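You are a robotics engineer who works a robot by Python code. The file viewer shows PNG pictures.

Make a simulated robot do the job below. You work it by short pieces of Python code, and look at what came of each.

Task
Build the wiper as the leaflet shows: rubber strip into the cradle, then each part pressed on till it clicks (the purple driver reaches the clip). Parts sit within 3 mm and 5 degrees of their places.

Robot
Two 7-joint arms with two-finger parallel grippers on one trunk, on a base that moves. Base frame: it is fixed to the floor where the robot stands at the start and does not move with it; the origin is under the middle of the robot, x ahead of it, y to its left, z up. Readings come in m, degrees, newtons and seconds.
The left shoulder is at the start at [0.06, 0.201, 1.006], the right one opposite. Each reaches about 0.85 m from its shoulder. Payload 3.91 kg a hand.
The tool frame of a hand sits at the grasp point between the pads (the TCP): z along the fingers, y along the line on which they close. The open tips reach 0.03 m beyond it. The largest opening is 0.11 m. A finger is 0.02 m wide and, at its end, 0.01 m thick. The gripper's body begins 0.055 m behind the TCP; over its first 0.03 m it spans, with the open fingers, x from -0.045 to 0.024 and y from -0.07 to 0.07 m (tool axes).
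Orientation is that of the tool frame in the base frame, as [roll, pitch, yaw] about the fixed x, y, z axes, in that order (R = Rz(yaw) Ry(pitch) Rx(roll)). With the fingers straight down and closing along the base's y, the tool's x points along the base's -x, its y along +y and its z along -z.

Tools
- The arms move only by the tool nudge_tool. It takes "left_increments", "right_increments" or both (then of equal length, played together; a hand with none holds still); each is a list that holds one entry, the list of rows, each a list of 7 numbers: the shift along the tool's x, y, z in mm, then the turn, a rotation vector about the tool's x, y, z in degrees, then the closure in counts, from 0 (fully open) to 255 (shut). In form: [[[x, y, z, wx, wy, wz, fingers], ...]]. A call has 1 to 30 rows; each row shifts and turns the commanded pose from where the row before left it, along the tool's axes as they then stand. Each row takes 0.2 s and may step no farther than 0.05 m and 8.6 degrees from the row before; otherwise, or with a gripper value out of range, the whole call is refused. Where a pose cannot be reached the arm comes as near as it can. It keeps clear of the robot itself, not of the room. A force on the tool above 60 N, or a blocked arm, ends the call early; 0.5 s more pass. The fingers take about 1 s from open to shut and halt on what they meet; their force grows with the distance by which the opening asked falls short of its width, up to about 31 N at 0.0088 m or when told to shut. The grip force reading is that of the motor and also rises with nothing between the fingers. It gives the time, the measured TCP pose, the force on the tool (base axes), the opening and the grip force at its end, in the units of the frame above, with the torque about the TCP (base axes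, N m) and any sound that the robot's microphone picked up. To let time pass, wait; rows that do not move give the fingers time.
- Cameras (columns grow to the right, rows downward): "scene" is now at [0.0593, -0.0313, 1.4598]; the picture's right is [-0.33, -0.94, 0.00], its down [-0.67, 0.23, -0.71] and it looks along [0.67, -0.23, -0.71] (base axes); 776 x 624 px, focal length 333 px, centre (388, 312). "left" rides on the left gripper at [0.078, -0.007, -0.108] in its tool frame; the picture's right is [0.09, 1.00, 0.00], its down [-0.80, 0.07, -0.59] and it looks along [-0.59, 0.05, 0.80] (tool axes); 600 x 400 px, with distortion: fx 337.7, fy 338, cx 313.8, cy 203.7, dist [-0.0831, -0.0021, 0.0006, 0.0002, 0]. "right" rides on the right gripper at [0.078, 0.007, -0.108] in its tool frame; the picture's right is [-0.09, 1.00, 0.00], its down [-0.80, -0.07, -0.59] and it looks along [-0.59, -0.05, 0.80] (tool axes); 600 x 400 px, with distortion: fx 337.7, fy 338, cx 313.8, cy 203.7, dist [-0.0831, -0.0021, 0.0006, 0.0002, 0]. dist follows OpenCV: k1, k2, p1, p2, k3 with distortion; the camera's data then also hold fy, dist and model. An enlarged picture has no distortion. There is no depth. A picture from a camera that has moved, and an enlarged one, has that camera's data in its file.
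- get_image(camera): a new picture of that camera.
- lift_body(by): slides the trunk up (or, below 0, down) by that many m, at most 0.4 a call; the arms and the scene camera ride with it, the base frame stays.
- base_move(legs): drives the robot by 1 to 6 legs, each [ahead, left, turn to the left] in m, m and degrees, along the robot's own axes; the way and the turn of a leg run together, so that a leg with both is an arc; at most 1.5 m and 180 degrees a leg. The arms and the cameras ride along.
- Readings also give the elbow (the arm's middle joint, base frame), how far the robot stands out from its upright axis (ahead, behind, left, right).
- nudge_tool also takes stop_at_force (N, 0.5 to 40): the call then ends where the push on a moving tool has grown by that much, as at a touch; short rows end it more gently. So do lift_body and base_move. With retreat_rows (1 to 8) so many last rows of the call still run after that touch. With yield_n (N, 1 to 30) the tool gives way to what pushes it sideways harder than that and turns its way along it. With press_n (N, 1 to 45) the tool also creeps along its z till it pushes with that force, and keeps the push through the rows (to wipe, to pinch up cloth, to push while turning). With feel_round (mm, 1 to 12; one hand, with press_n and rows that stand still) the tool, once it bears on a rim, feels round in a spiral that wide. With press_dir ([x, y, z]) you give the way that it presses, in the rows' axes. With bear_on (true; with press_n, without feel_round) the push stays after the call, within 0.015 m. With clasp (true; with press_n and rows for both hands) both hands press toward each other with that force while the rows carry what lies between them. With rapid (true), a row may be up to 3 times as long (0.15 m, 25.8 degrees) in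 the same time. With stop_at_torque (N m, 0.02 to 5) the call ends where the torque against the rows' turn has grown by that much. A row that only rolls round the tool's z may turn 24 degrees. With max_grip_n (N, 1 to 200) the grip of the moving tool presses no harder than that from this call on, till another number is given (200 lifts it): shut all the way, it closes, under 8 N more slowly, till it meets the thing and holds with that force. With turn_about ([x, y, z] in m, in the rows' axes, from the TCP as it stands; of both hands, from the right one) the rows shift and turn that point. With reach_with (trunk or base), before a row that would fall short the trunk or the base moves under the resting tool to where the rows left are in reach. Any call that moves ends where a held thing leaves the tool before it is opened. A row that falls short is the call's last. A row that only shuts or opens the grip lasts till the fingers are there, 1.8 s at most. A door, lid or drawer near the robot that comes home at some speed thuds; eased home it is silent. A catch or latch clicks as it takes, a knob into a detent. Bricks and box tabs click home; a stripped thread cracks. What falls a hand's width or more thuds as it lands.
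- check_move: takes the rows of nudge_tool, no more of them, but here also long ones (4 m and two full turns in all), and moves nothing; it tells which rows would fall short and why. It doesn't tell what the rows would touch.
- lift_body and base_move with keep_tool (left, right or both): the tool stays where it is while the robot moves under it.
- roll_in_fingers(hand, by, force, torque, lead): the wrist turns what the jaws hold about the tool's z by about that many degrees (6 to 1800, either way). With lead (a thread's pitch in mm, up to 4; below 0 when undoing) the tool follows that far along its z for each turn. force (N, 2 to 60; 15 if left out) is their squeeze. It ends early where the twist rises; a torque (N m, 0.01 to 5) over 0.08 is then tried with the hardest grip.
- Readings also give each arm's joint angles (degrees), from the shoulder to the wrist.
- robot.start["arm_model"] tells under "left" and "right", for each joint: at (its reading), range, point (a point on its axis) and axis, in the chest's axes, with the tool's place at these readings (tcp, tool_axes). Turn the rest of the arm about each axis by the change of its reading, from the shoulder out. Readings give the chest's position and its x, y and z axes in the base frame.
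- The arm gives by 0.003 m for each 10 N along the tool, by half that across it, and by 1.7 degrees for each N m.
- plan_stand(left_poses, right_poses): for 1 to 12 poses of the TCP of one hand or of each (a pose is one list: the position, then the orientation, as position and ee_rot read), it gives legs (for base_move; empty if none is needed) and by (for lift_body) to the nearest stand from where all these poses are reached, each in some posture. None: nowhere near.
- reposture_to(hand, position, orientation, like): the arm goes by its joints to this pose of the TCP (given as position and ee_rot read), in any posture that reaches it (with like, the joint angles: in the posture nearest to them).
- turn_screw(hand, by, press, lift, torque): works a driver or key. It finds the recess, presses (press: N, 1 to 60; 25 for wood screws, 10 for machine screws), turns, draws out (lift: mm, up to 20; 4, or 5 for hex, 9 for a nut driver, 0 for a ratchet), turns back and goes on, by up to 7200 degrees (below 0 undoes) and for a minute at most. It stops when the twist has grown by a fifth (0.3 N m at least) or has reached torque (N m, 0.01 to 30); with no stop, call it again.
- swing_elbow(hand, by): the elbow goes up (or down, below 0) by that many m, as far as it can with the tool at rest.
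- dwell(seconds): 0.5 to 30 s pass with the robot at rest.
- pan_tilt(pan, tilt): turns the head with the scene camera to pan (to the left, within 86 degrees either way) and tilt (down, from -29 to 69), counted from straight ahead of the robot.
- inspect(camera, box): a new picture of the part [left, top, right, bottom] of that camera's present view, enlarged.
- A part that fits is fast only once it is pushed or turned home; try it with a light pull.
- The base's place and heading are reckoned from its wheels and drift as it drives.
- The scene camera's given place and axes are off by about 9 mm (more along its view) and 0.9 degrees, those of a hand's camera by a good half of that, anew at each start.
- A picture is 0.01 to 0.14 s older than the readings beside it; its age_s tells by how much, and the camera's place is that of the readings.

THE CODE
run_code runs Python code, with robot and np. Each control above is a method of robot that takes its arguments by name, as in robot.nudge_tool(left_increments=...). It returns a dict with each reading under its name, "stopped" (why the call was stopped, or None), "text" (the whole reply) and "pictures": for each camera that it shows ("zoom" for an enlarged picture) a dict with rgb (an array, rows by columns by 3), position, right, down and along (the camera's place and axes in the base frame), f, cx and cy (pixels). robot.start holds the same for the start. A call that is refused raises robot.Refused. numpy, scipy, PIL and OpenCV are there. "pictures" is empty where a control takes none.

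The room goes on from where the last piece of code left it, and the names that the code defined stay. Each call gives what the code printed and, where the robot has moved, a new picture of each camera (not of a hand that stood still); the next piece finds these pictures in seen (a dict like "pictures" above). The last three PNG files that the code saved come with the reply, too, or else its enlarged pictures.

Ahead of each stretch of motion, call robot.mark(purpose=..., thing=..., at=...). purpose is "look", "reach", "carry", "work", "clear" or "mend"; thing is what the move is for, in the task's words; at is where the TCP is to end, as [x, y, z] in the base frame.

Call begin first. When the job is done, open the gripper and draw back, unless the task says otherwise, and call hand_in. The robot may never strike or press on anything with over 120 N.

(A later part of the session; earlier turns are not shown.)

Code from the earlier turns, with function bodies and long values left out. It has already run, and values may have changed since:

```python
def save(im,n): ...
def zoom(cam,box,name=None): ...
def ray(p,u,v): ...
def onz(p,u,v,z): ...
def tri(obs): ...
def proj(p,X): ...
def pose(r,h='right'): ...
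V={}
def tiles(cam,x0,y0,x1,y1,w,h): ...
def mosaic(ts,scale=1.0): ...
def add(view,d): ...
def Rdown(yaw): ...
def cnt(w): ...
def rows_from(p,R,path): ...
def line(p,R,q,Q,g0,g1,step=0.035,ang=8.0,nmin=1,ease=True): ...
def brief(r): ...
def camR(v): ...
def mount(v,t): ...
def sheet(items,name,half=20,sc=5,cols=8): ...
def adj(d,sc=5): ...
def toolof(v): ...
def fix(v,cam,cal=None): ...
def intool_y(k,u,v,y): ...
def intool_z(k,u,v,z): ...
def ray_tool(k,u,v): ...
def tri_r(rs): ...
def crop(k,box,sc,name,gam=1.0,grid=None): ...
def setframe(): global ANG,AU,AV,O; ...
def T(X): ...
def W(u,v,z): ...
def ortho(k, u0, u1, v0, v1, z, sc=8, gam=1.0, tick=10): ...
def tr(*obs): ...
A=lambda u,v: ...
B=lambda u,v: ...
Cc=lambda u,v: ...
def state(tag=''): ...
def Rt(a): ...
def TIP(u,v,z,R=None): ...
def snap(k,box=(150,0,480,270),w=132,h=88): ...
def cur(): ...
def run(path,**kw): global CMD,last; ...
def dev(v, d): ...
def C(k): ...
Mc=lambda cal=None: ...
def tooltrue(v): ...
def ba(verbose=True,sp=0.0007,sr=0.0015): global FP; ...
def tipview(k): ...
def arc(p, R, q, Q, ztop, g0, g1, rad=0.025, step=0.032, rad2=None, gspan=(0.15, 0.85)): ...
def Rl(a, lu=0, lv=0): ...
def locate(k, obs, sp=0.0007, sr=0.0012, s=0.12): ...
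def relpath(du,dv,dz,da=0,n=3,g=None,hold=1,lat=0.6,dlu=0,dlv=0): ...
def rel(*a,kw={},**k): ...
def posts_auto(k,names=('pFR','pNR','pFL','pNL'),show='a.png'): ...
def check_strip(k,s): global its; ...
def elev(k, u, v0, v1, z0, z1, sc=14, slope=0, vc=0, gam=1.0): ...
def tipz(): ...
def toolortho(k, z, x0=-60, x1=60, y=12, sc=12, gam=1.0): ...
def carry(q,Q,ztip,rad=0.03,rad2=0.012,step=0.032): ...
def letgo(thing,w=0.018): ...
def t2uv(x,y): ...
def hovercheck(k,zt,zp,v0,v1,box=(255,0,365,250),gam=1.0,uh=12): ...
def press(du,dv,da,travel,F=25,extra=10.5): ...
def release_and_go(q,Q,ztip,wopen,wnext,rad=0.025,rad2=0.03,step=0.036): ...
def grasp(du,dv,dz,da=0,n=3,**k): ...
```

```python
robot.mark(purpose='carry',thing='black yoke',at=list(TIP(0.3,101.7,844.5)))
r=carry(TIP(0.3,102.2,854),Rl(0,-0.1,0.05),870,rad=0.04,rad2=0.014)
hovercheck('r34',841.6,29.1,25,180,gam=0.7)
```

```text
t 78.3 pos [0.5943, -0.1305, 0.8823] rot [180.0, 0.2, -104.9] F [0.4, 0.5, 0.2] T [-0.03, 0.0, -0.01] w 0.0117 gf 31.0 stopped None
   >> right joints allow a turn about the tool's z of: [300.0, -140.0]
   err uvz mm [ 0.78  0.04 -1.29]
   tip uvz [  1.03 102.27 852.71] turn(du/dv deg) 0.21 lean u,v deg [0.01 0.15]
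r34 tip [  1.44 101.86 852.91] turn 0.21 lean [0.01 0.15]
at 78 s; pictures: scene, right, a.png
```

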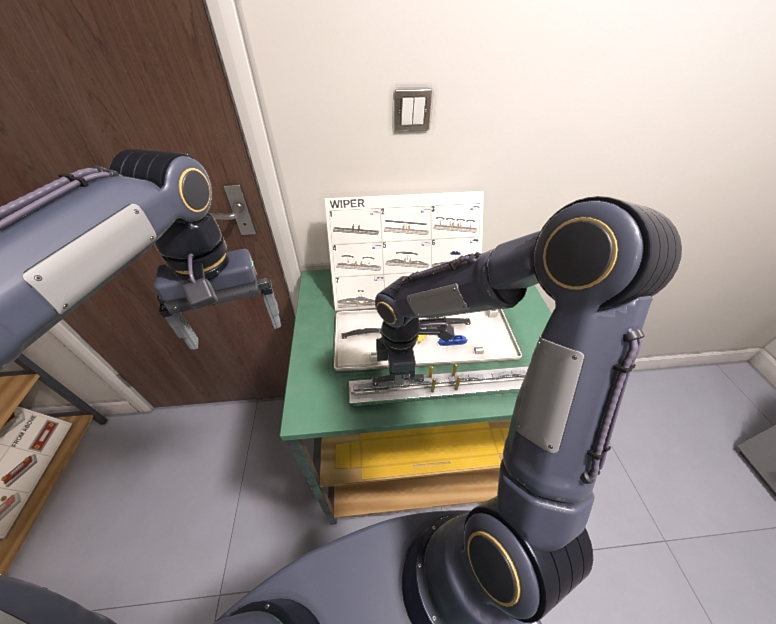

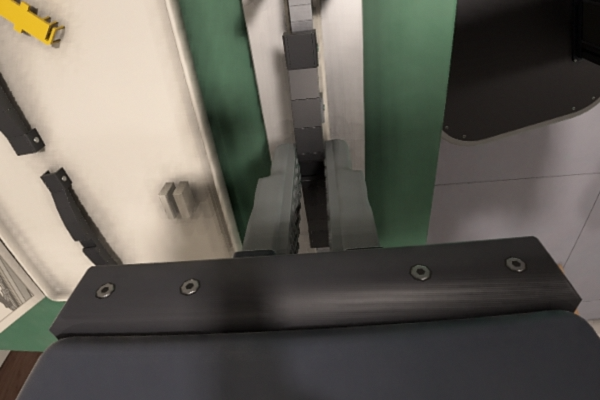

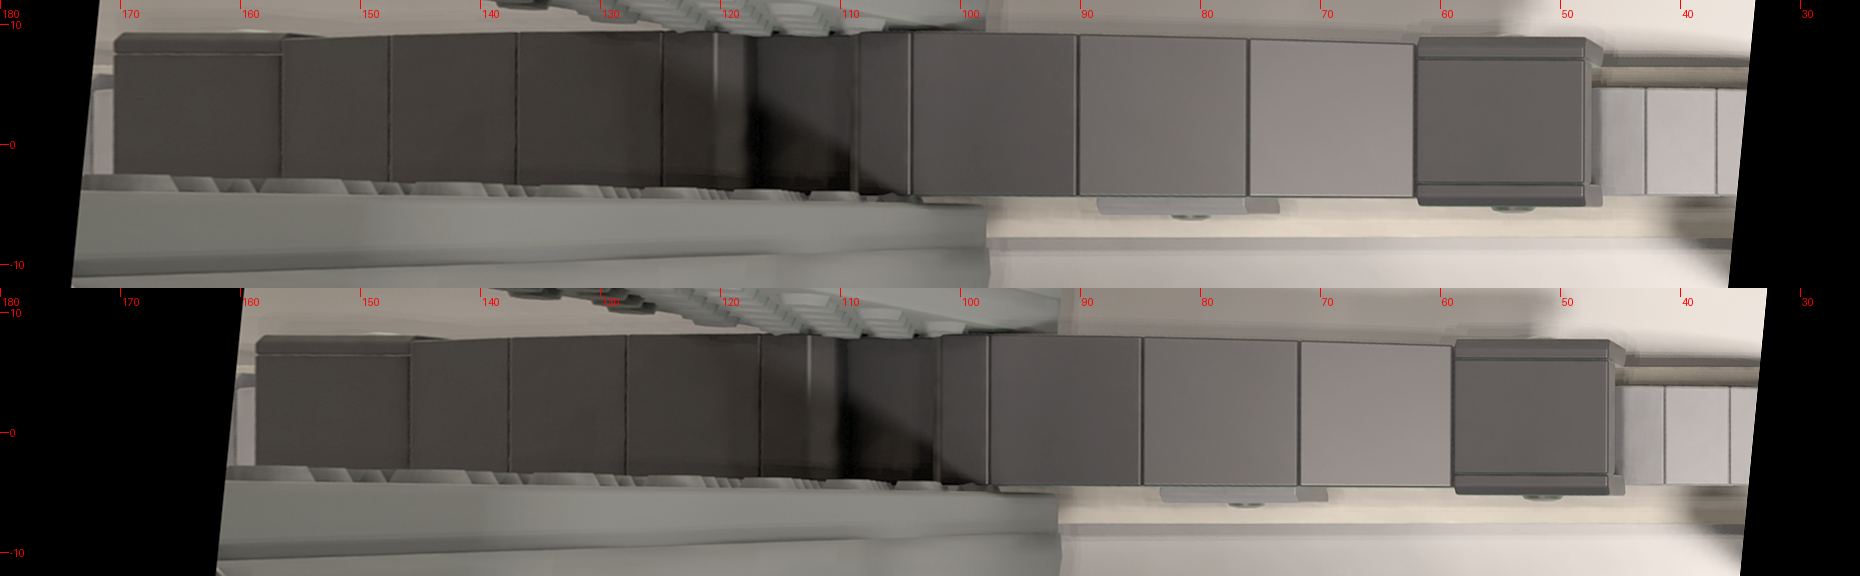

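```python
def press(du,dv,da,travel,F=25,extra=10.5,pre=2):
    p,R=cur();a=relpath(du,dv,-0.6,da,n=pre,hold=0,lat=0.5);q,Q,g=a[-1]
    n=int(np.ceil((travel+extra-0.6)/1.8))
    path=a+[(q-np.array([0,0,(travel+extra-0.6)*i/n/1000]),Q,g) for i in range(1,n+1)];path.append(path[-1])
    return run(path,stop_at_force=F)
robot.mark(purpose='work',thing='black yoke',at=list(TIP(0.3,101.7,844.5)))
r=press(-1.2,-0.55,-0.2,8.5)
hovercheck('r35',841.6,29.1,25,180,gam=0.7);zoom('scene',[365,362,430,405],'b.png')
```

```text
t 81.5 pos [0.5938, -0.1312, 0.8749] rot [-179.7, 0.2, -105.0] F [-0.2, 1.7, 2.1] T [0.01, 0.02, -0.02] w 0.0117 gf 31.1 stopped stopped in row 14 (right hand): the force on the tool changed by as much as was asked; the commanded pose now lies on the row's line, as far along as the tool got
   >> right joints allow a turn about the tool's z of: [300.0, -140.0] | heard: snap | stopped in row 14 (right hand): the force on the tool changed by as much as was asked; the commanded pose now lies on the row's line, as far along as the tool got
   err uvz mm [ 0.51  0.28 10.9 ]
   tip uvz [  0.33 101.99 844.61] turn(du/dv deg) 0.17 lean u,v deg [0.35 0.2 ]
r35 tip [  0.75 101.58 844.81] turn 0.17 lean [0.35 0.2 ]
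at 81 s; pictures: scene, right, a.png, b.png
```

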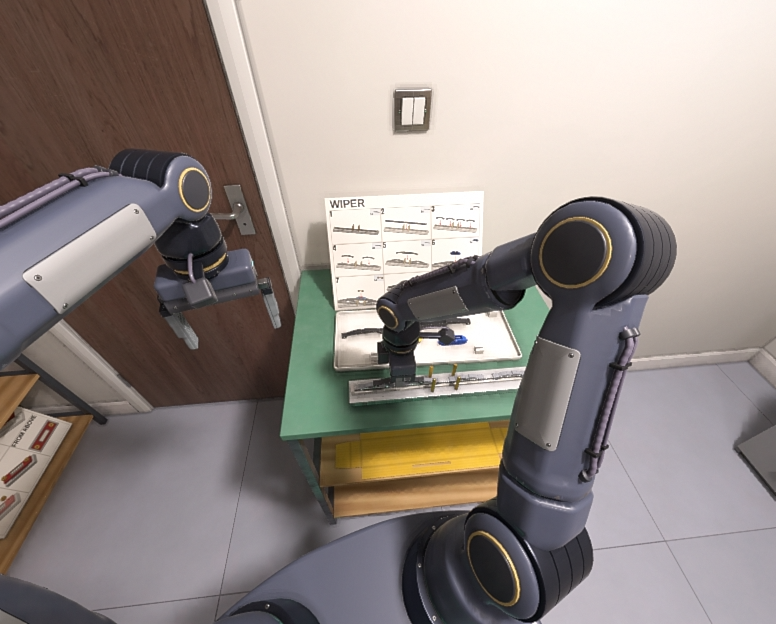

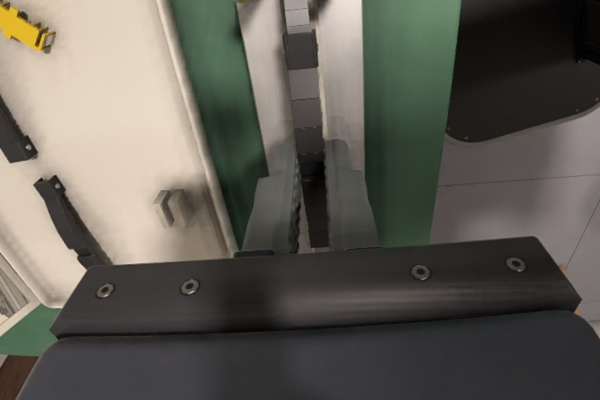

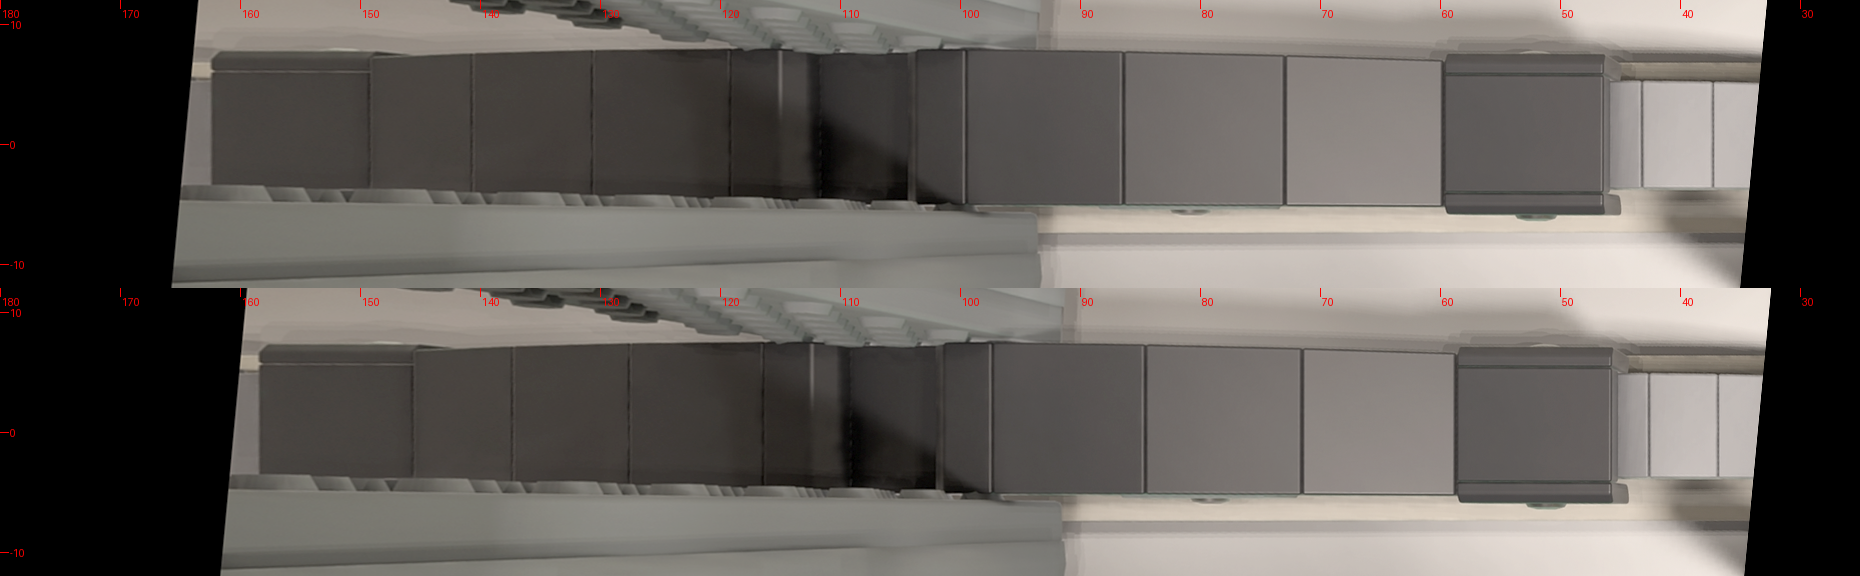

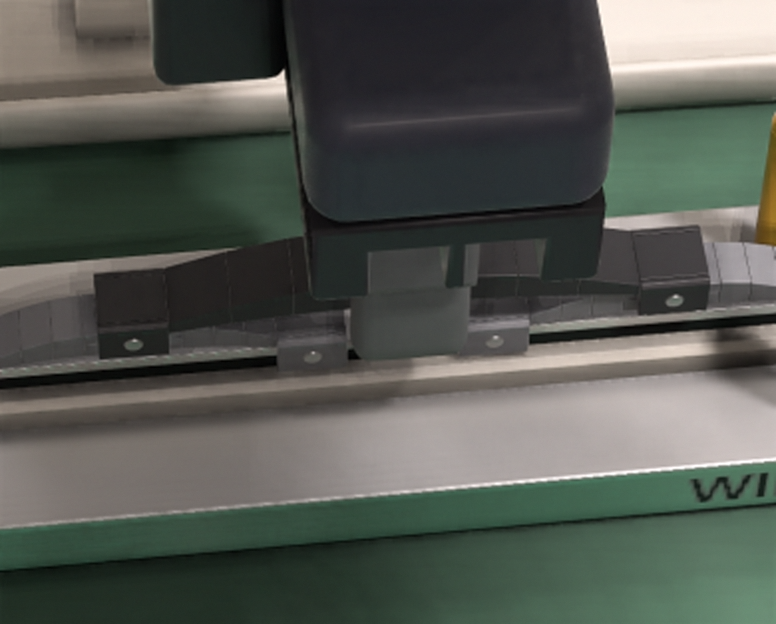

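```python
letgo('black yoke',0.022)
robot.mark(purpose='reach',thing='black yoke',at=list(TIP(175.8,173.6,813)))
r=release_and_go(TIP(175.2,173.6,828),Rt(-4.0),876,0.022,0.022,rad=0.02,rad2=0.04,step=0.038)
snap('r36',(255,0,365,250),100,67);save(toolortho('r36',45,-70,70,y=20,sc=12,gam=0.6),'a.png')
V['s12']=mosaic(tiles('scene',335,345,550,410,128,103))
save(elev('s12',-6.1,30,175,820,860,sc=12,gam=0.7),'b.png')
```

```text
t 82.2 pos [0.5925, -0.132, 0.8734] rot [-179.8, 0.2, -105.0] F [-0.6, -0.1, -0.9] T [-0.04, -0.03, -0.03] w 0.0214 gf 0.0 stopped None
   >> right joints allow a turn about the tool's z of: [300.0, -140.0]
   err uvz mm [-0.76  0.05 -0.46]
   tip uvz [ -0.43 102.04 844.15] turn(du/dv deg) 0.08 lean u,v deg [0.23 0.16]
t 84.4 pos [0.7833, -0.1069, 0.8554] rot [-179.7, -0.2, -100.8] F [0.2, -0.5, -0.8] T [0.0, -0.02, 0.0] w 0.0214 gf 0.0 stopped None
   >> right joints allow a turn about the tool's z of: [270.0, -120.0]
   err uvz mm [2.21 0.68 0.04]
   tip uvz [177.41 174.28 828.04] turn(du/dv deg) -3.95 lean u,v deg [ 0.33 -0.06]
at 84 s; pictures: scene, right, a.png, b.png
```

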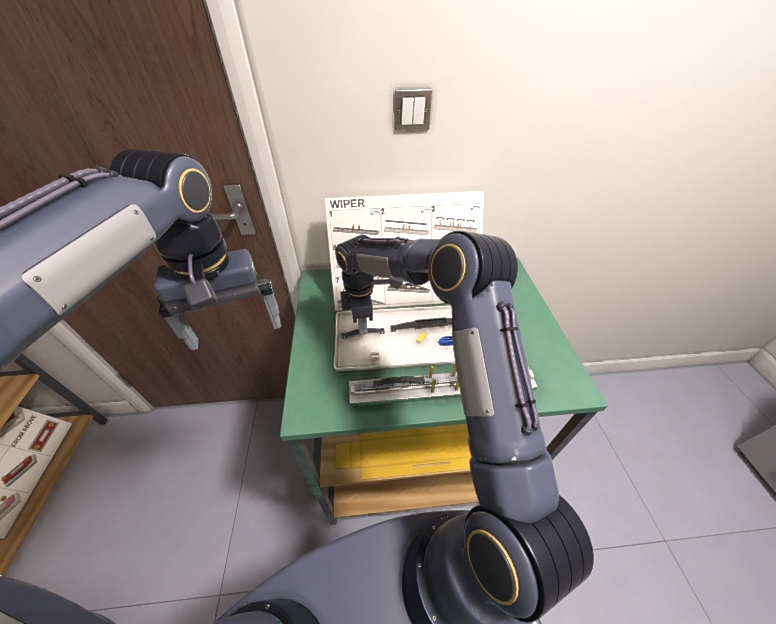

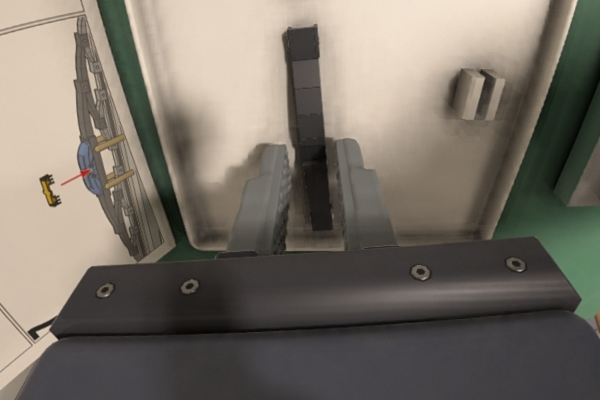

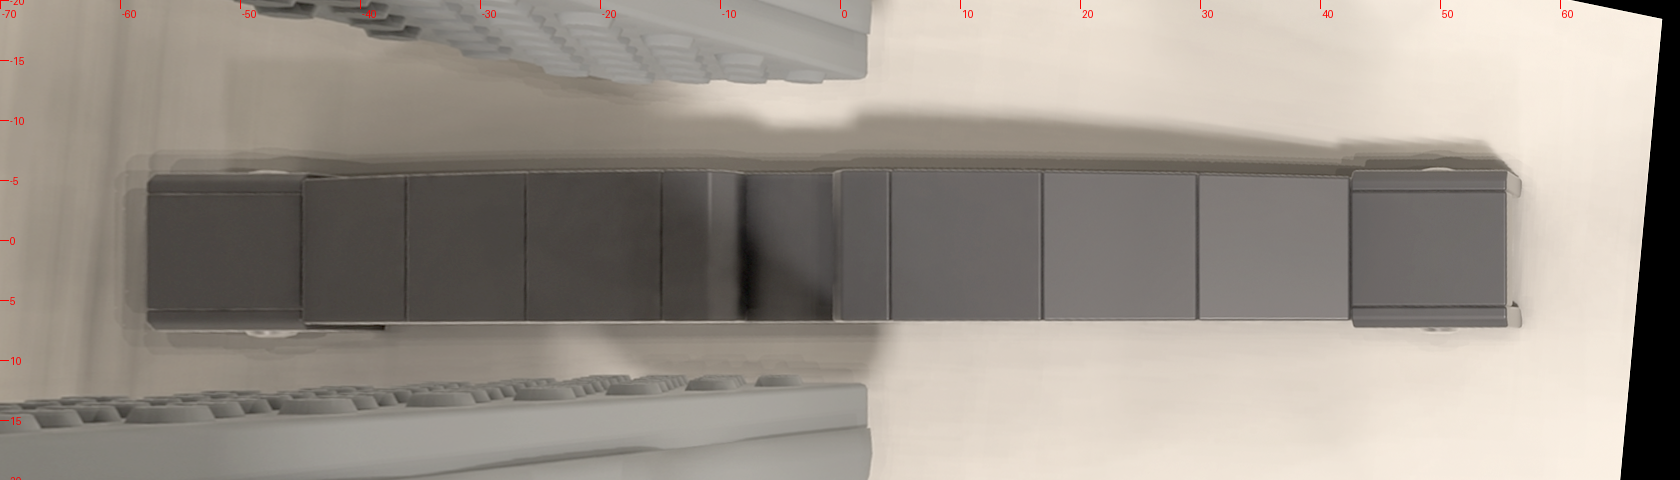

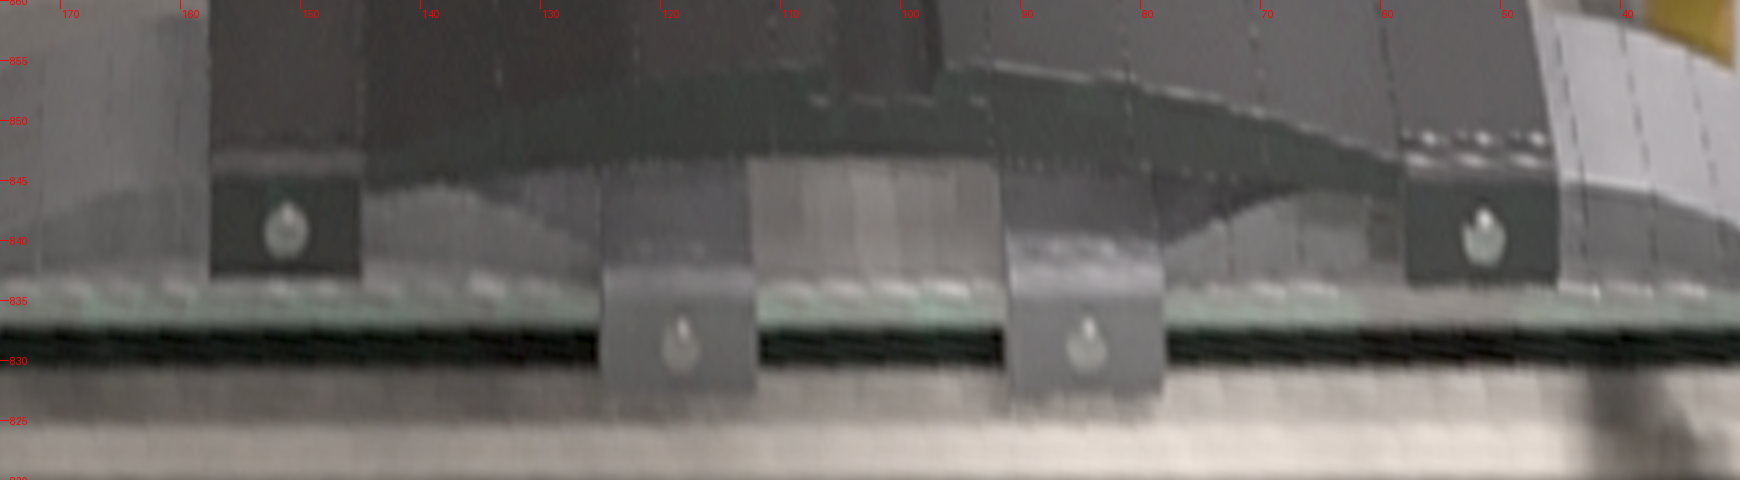

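```python
r=grasp(*t2uv(-0.6,0.7),-15,-0.1)
snap('r37',(255,0,365,250),100,67);save(toolortho('r37',29.2,-70,70,sc=12,gam=0.6),'a.png')
```

```text
t 86.1 pos [0.7791, -0.1067, 0.8427] rot [-179.8, -0.2, -100.9] F [0.2, -0.2, -0.3] T [0.0, 0.01, -0.01] w 0.0114 gf 30.6 stopped None
   >> right joints allow a turn about the tool's z of: [270.0, -120.0]
   err uvz mm [-1.85 -0.97 -0.12]
   tip uvz [174.82 173.86 812.91] turn(du/dv deg) -3.98 lean u,v deg [ 0.3  -0.22]
at 86 s; pictures: scene, right, a.png
```

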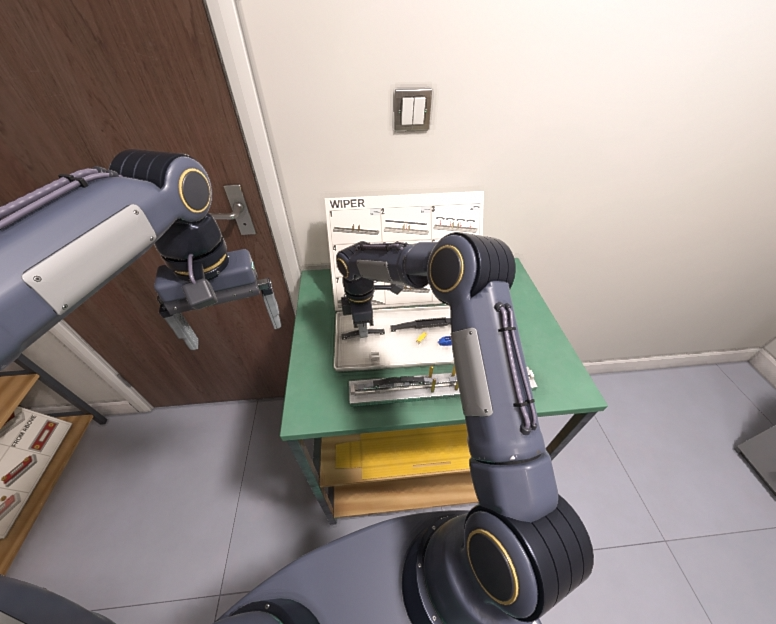

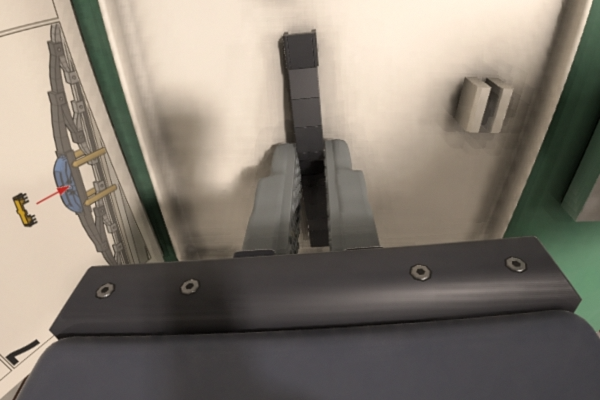

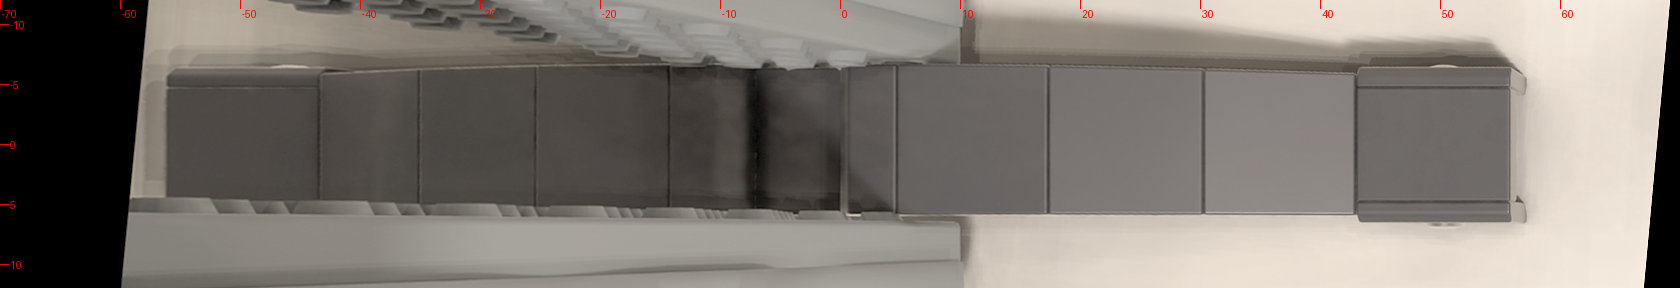

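```python
robot.mark(purpose='carry',thing='black yoke',at=list(TIP(0.3,-102,845)))
r=carry(TIP(0.0,-101.5,855),Rl(0,0.15,-0.1),888,rad=0.06,rad2=0.018,step=0.038)
hovercheck('r38',841.6,29.8,-180,-25,gam=0.7)
```

```text
t 89.5 pos [0.542, -0.3292, 0.8871] rot [179.9, 0.1, -104.9] F [0.4, 0.6, 0.1] T [0.0, 0.01, 0.01] w 0.0114 gf 31.1 stopped None
   >> right joints allow a turn about the tool's z of: [330.0, -90.0]
   err uvz mm [-0.91  1.05  1.66]
   tip uvz [  -0.83 -100.51  856.66] turn(du/dv deg) 0.12 lean u,v deg [-0.07  0.2 ]
r38 tip [  -0.41 -100.91  856.86] turn 0.12 lean [-0.07  0.2 ]
at 90 s; pictures: scene, right, a.png
```

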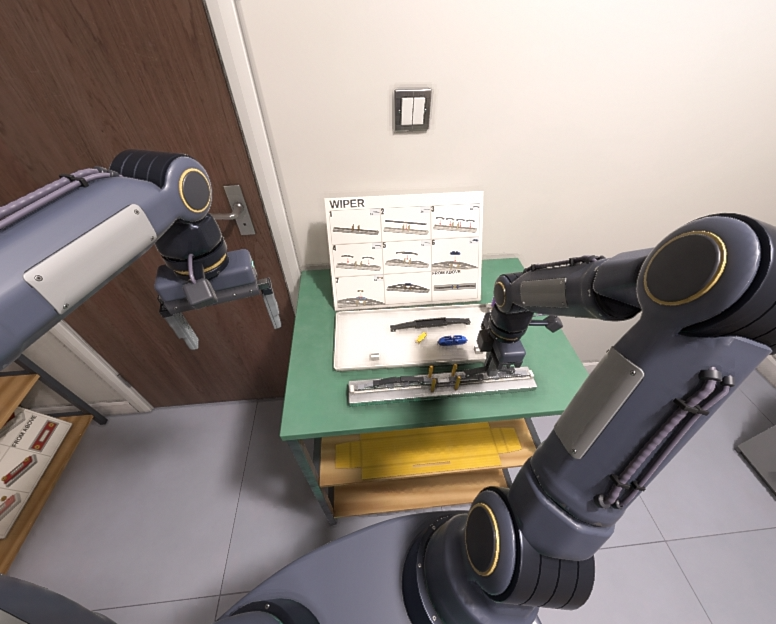

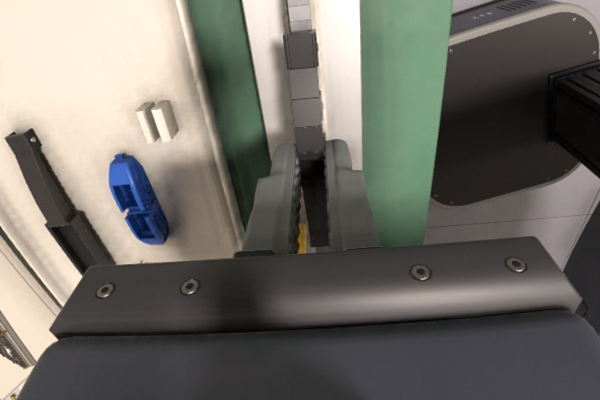

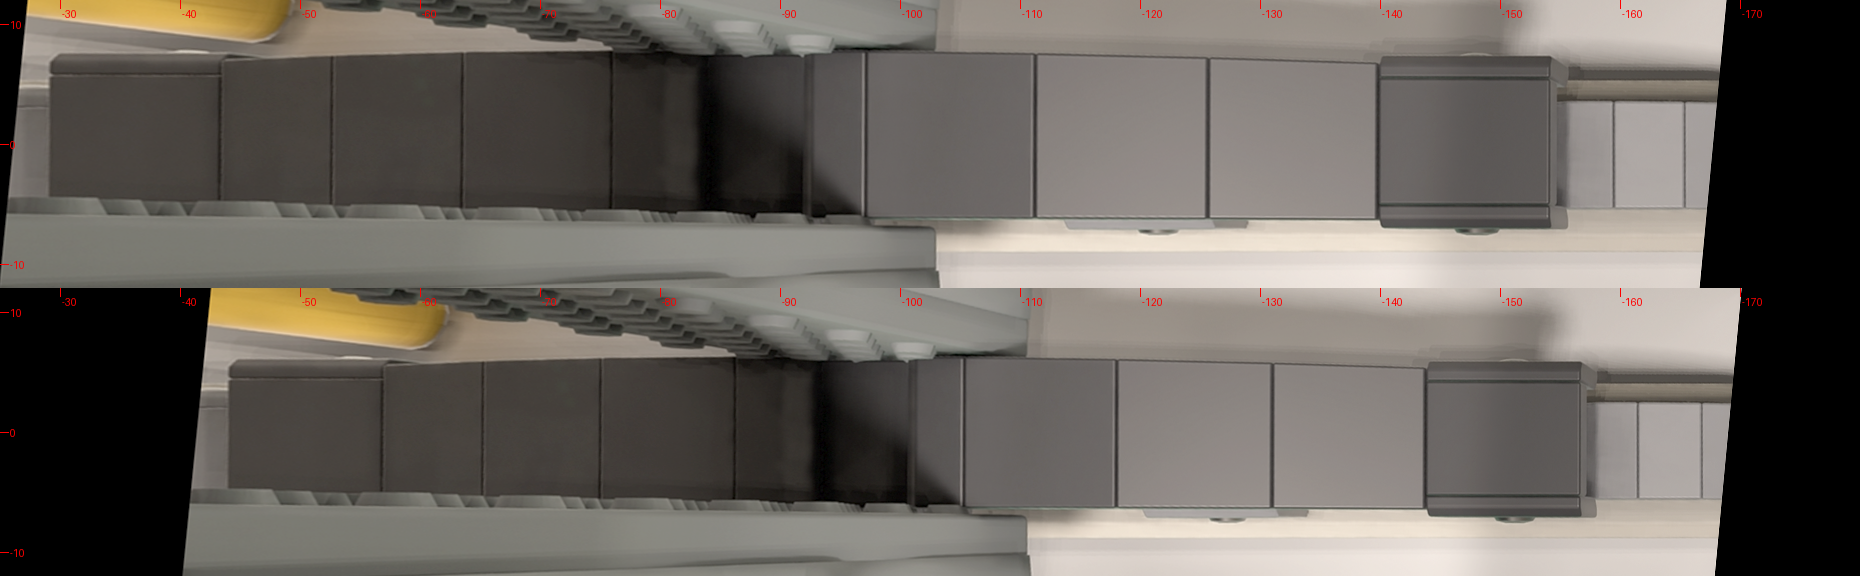

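```python
robot.mark(purpose='work',thing='black yoke',at=list(TIP(0.3,-102,845)))
r=press(-0.3,-0.3,-0.1,11.4,pre=1)
hovercheck('r39',841.6,29.8,-180,-25,gam=0.7)
save(np.vstack([ortho(k,170,210,-125,110,821.9,sc=7.5,gam=0.55) for k in('r1','r2','r3','s1')]+[elev(k,177.5,-125,110,798,830,slope=-0.022,vc=-8,sc=7.5,gam=0.55) for k in('r1','s1')]),'b.png')
```

```text
t 92.5 pos [0.5433, -0.3275, 0.8754] rot [179.7, 0.0, -104.8] F [-2.5, 1.0, 3.5] T [-0.04, 0.13, -0.01] w 0.0114 gf 31.4 stopped stopped in row 13 (right hand): the force on the tool changed by as much as was asked; the commanded pose now lies on the row's line, as far along as the tool got
   >> right joints allow a turn about the tool's z of: [330.0, -90.0] | heard: snap | stopped in row 13 (right hand): the force on the tool changed by as much as was asked; the commanded pose now lies on the row's line, as far along as the tool got
   err uvz mm [ 0.89 -2.5  12.11]
   tip uvz [  -0.24 -103.3   846.87] turn(du/dv deg) 0.08 lean u,v deg [-0.23 -0.  ]
r39 tip [   0.17 -103.71  847.07] turn 0.08 lean [-0.23 -0.  ]
at 93 s; pictures: scene, right, a.png, b.png
```

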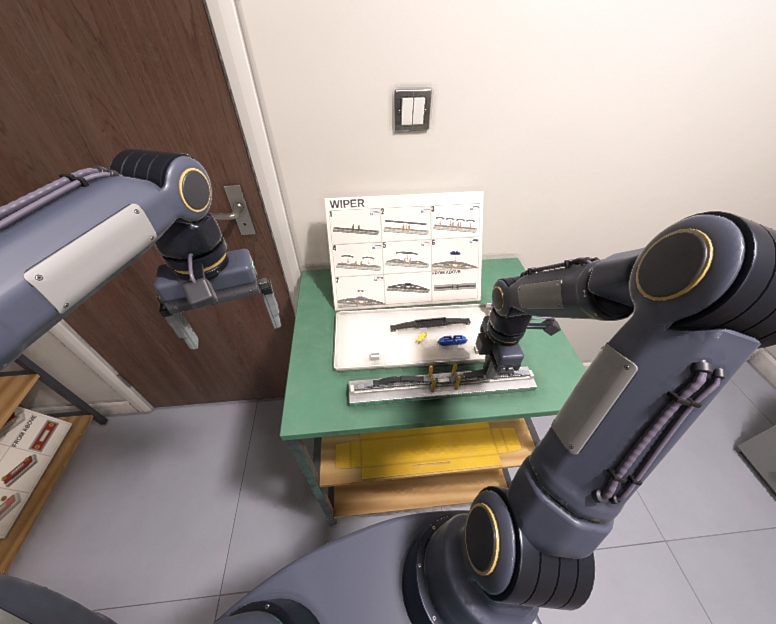

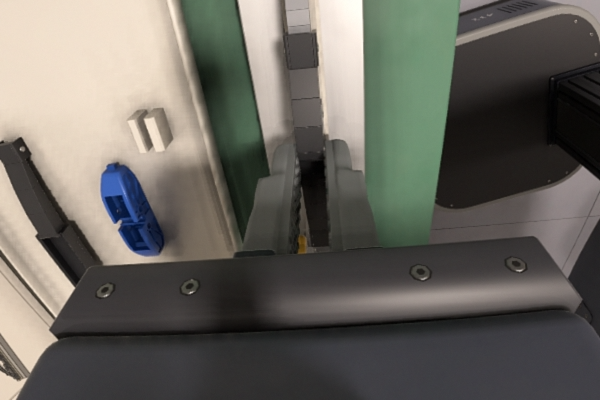

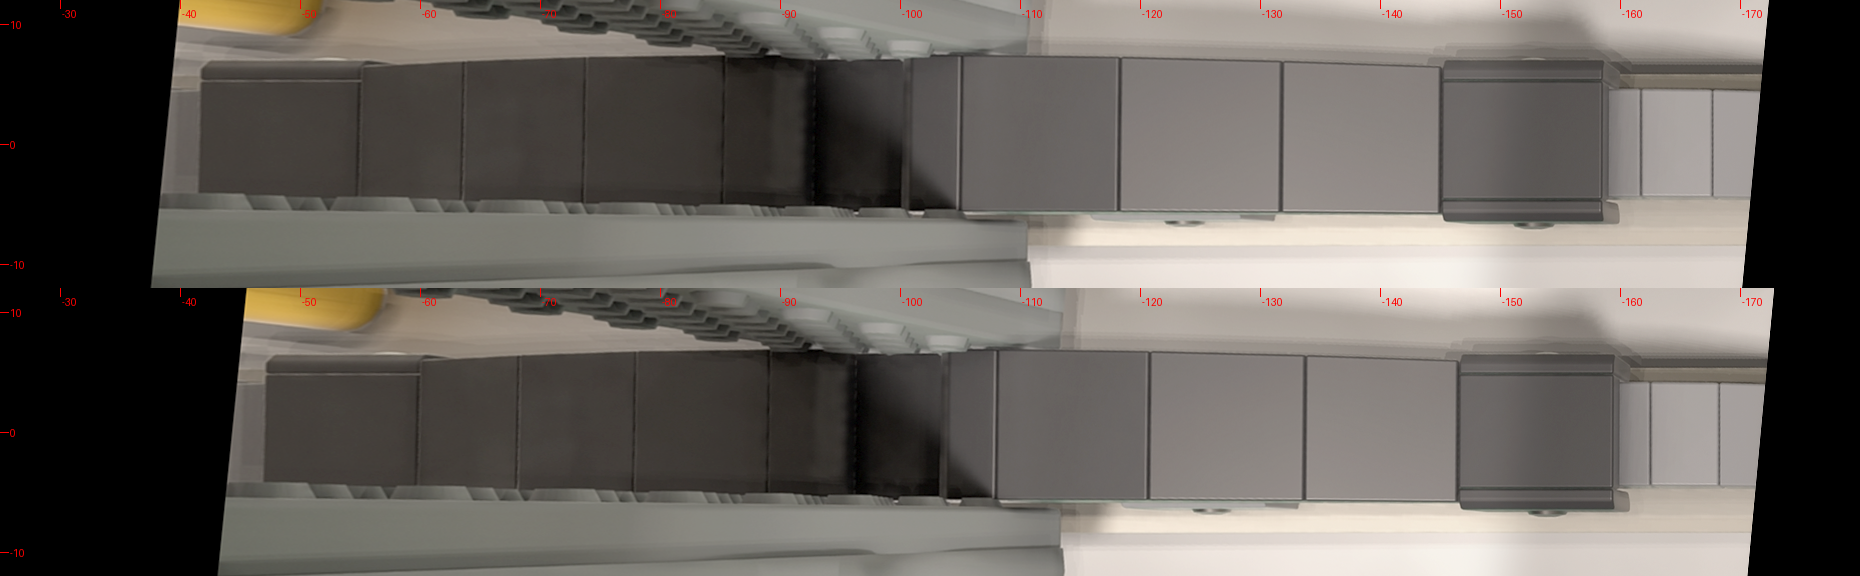

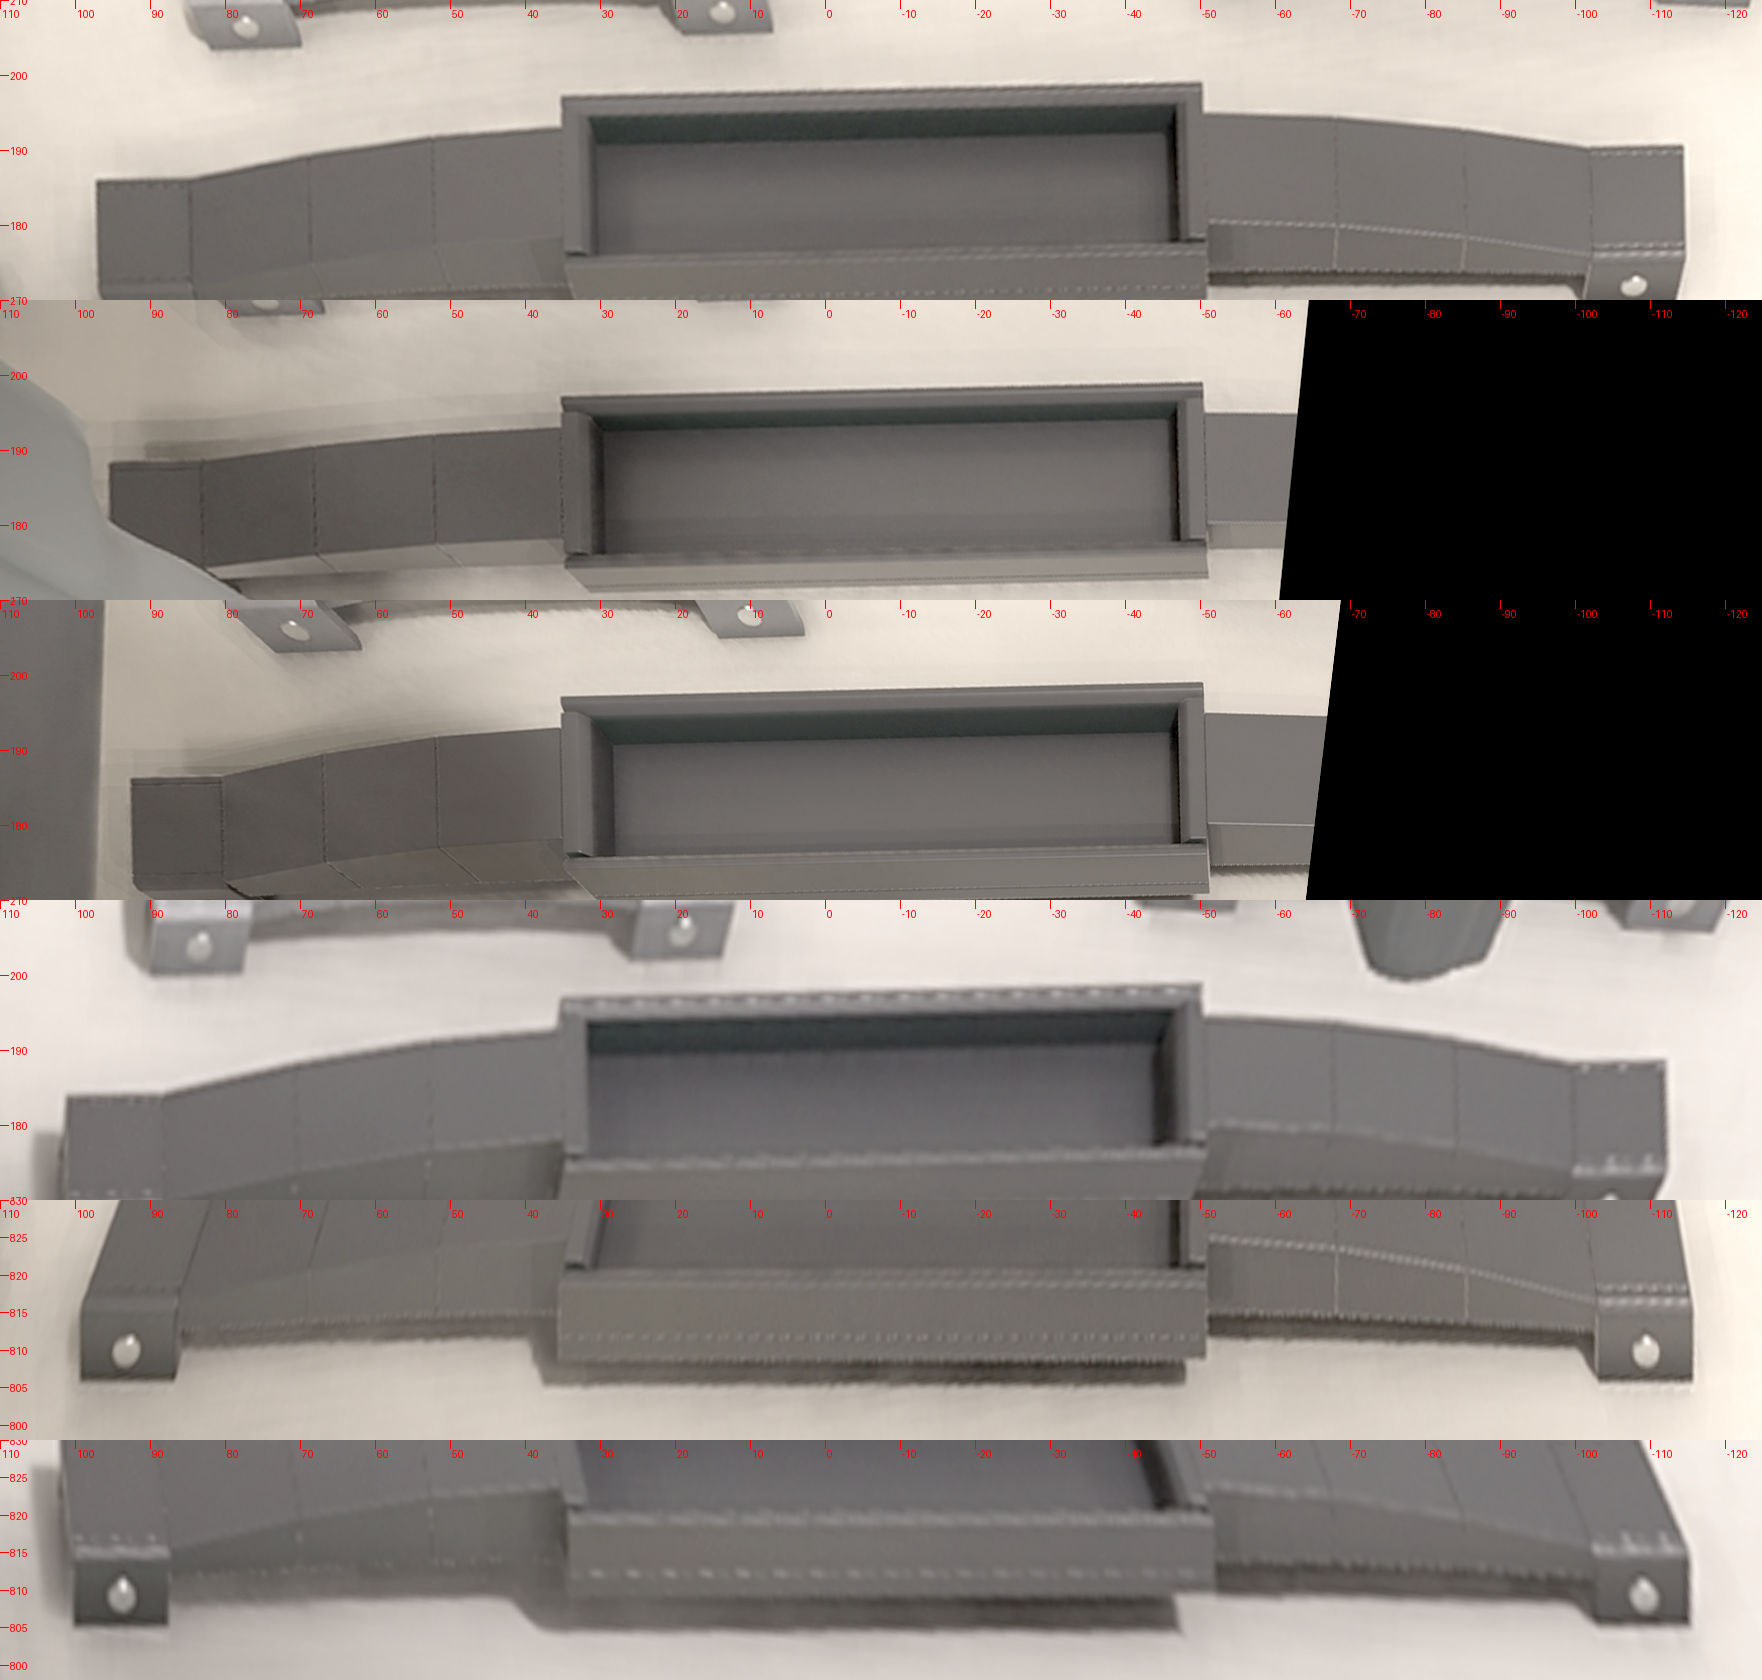

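```python
letgo('black yoke',0.022)
robot.mark(purpose='reach',thing='main bow',at=list(TIP(187.8,-7.8,813.5)))
r=release_and_go(TIP(187,-7.8,830),Rt(-1.2),878,0.022,0.034,rad=0.02,rad2=0.04,step=0.038)
snap('r40',(235,0,385,250),100,67);save(toolortho('r40',38,-70,70,y=22,sc=12,gam=0.6),'a.png')
V['s13']=mosaic(tiles('scene',335,345,550,410,128,103))
save(elev('s13',-6.1,-175,-30,820,860,sc=12,gam=0.7),'b.png')
```

```text
t 93.8 pos [0.5431, -0.3279, 0.8757] rot [179.6, -0.1, -104.9] F [-0.2, -0.1, 0.5] T [-0.02, 0.04, -0.01] w 0.0217 gf 0.1 stopped None
   >> right joints allow a turn about the tool's z of: [330.0, -90.0]
   err uvz mm [-0.1  -0.32  0.41]
   tip uvz [  -0.34 -103.62  847.28] turn(du/dv deg) 0.09 lean u,v deg [-0.35  0.01]
t 96.2 pos [0.7478, -0.2838, 0.8586] rot [180.0, 0.0, -103.5] F [0.0, -0.6, -0.3] T [-0.04, -0.03, 0.01] w 0.0347 gf 0.2 stopped None
   >> right joints allow a turn about the tool's z of: [290.0, -110.0]
   err uvz mm [ 1.06  2.4  -1.02]
   tip uvz [188.06  -5.4  828.98] turn(du/dv deg) -1.34 lean u,v deg [ 0.02 -0.01]
at 96 s; pictures: scene, right, a.png, b.png
```

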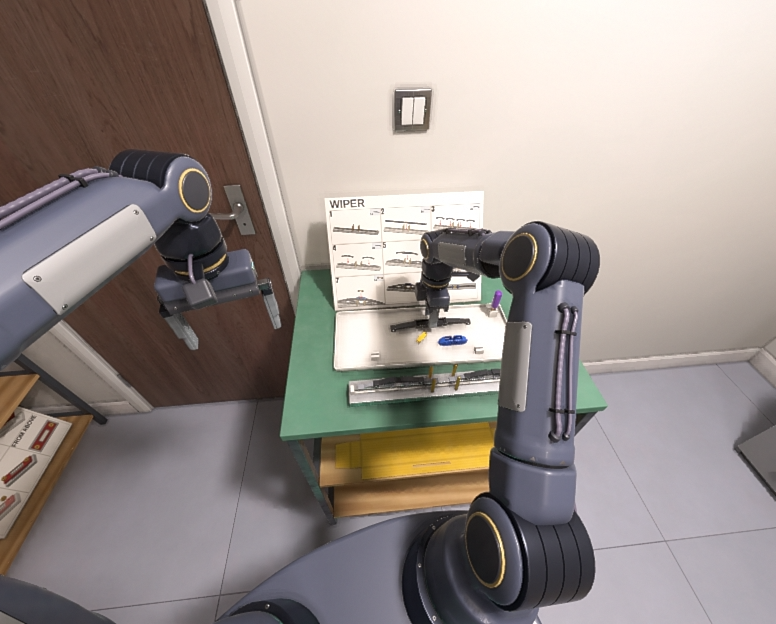

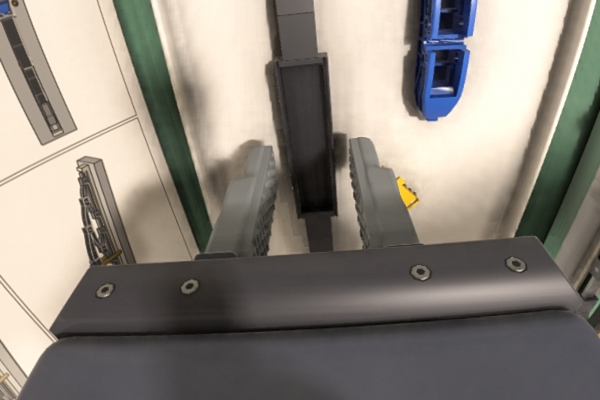

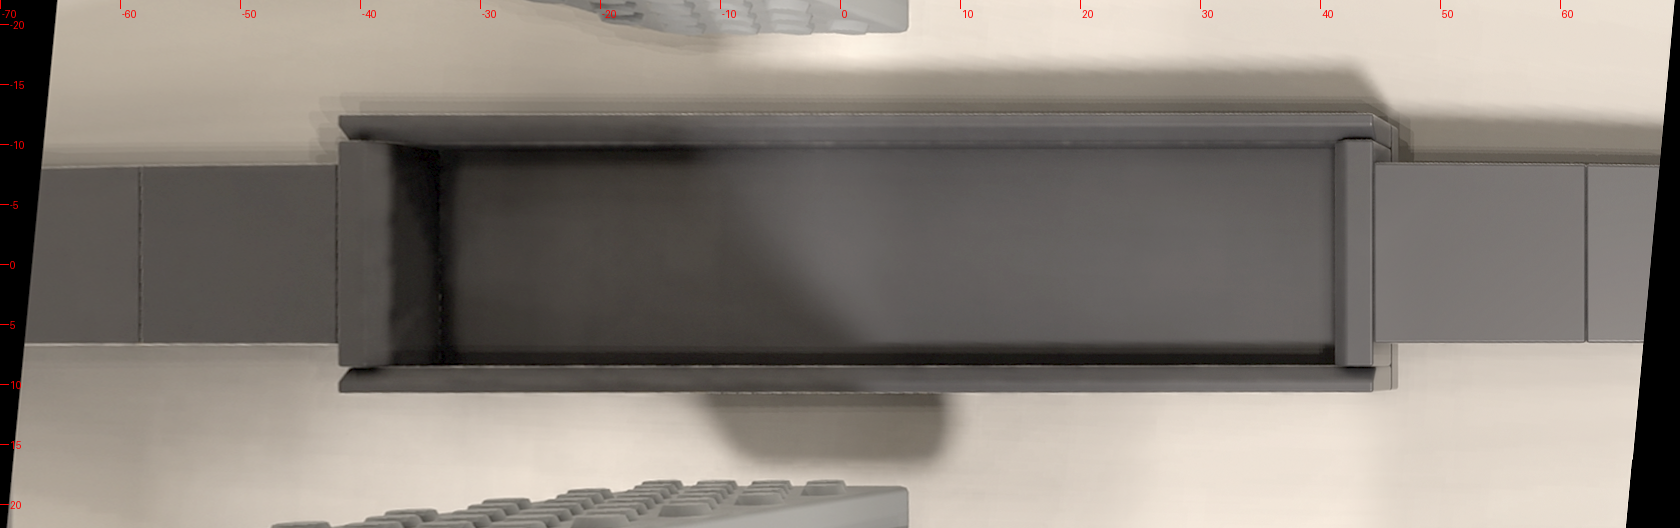

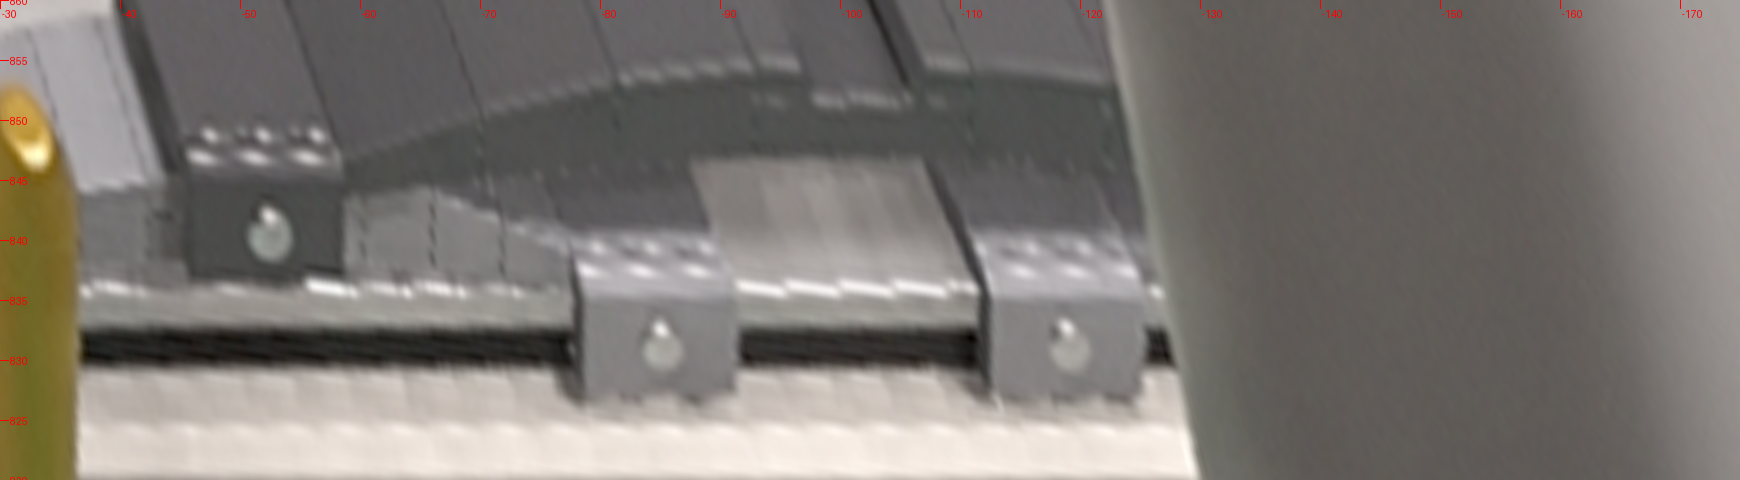

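```python
r=grasp(*t2uv(1.6,-1.0),-16,0.0)
snap('r41',(235,0,385,250),100,67);save(toolortho('r41',21,-70,70,y=16,sc=12,gam=0.6),'a.png')
```

```text
t 98.0 pos [0.7488, -0.2848, 0.8416] rot [-179.5, 0.0, -103.5] F [-0.3, -0.5, -1.1] T [0.03, -0.02, 0.0] w 0.0225 gf 31.0 stopped None
   >> right joints allow a turn about the tool's z of: [290.0, -110.0]
   err uvz mm [-2.22 -0.44  0.34]
   tip uvz [186.88  -7.42 813.33] turn(du/dv deg) -1.36 lean u,v deg [ 0.44 -0.01]
at 98 s; pictures: scene, right, a.png
```

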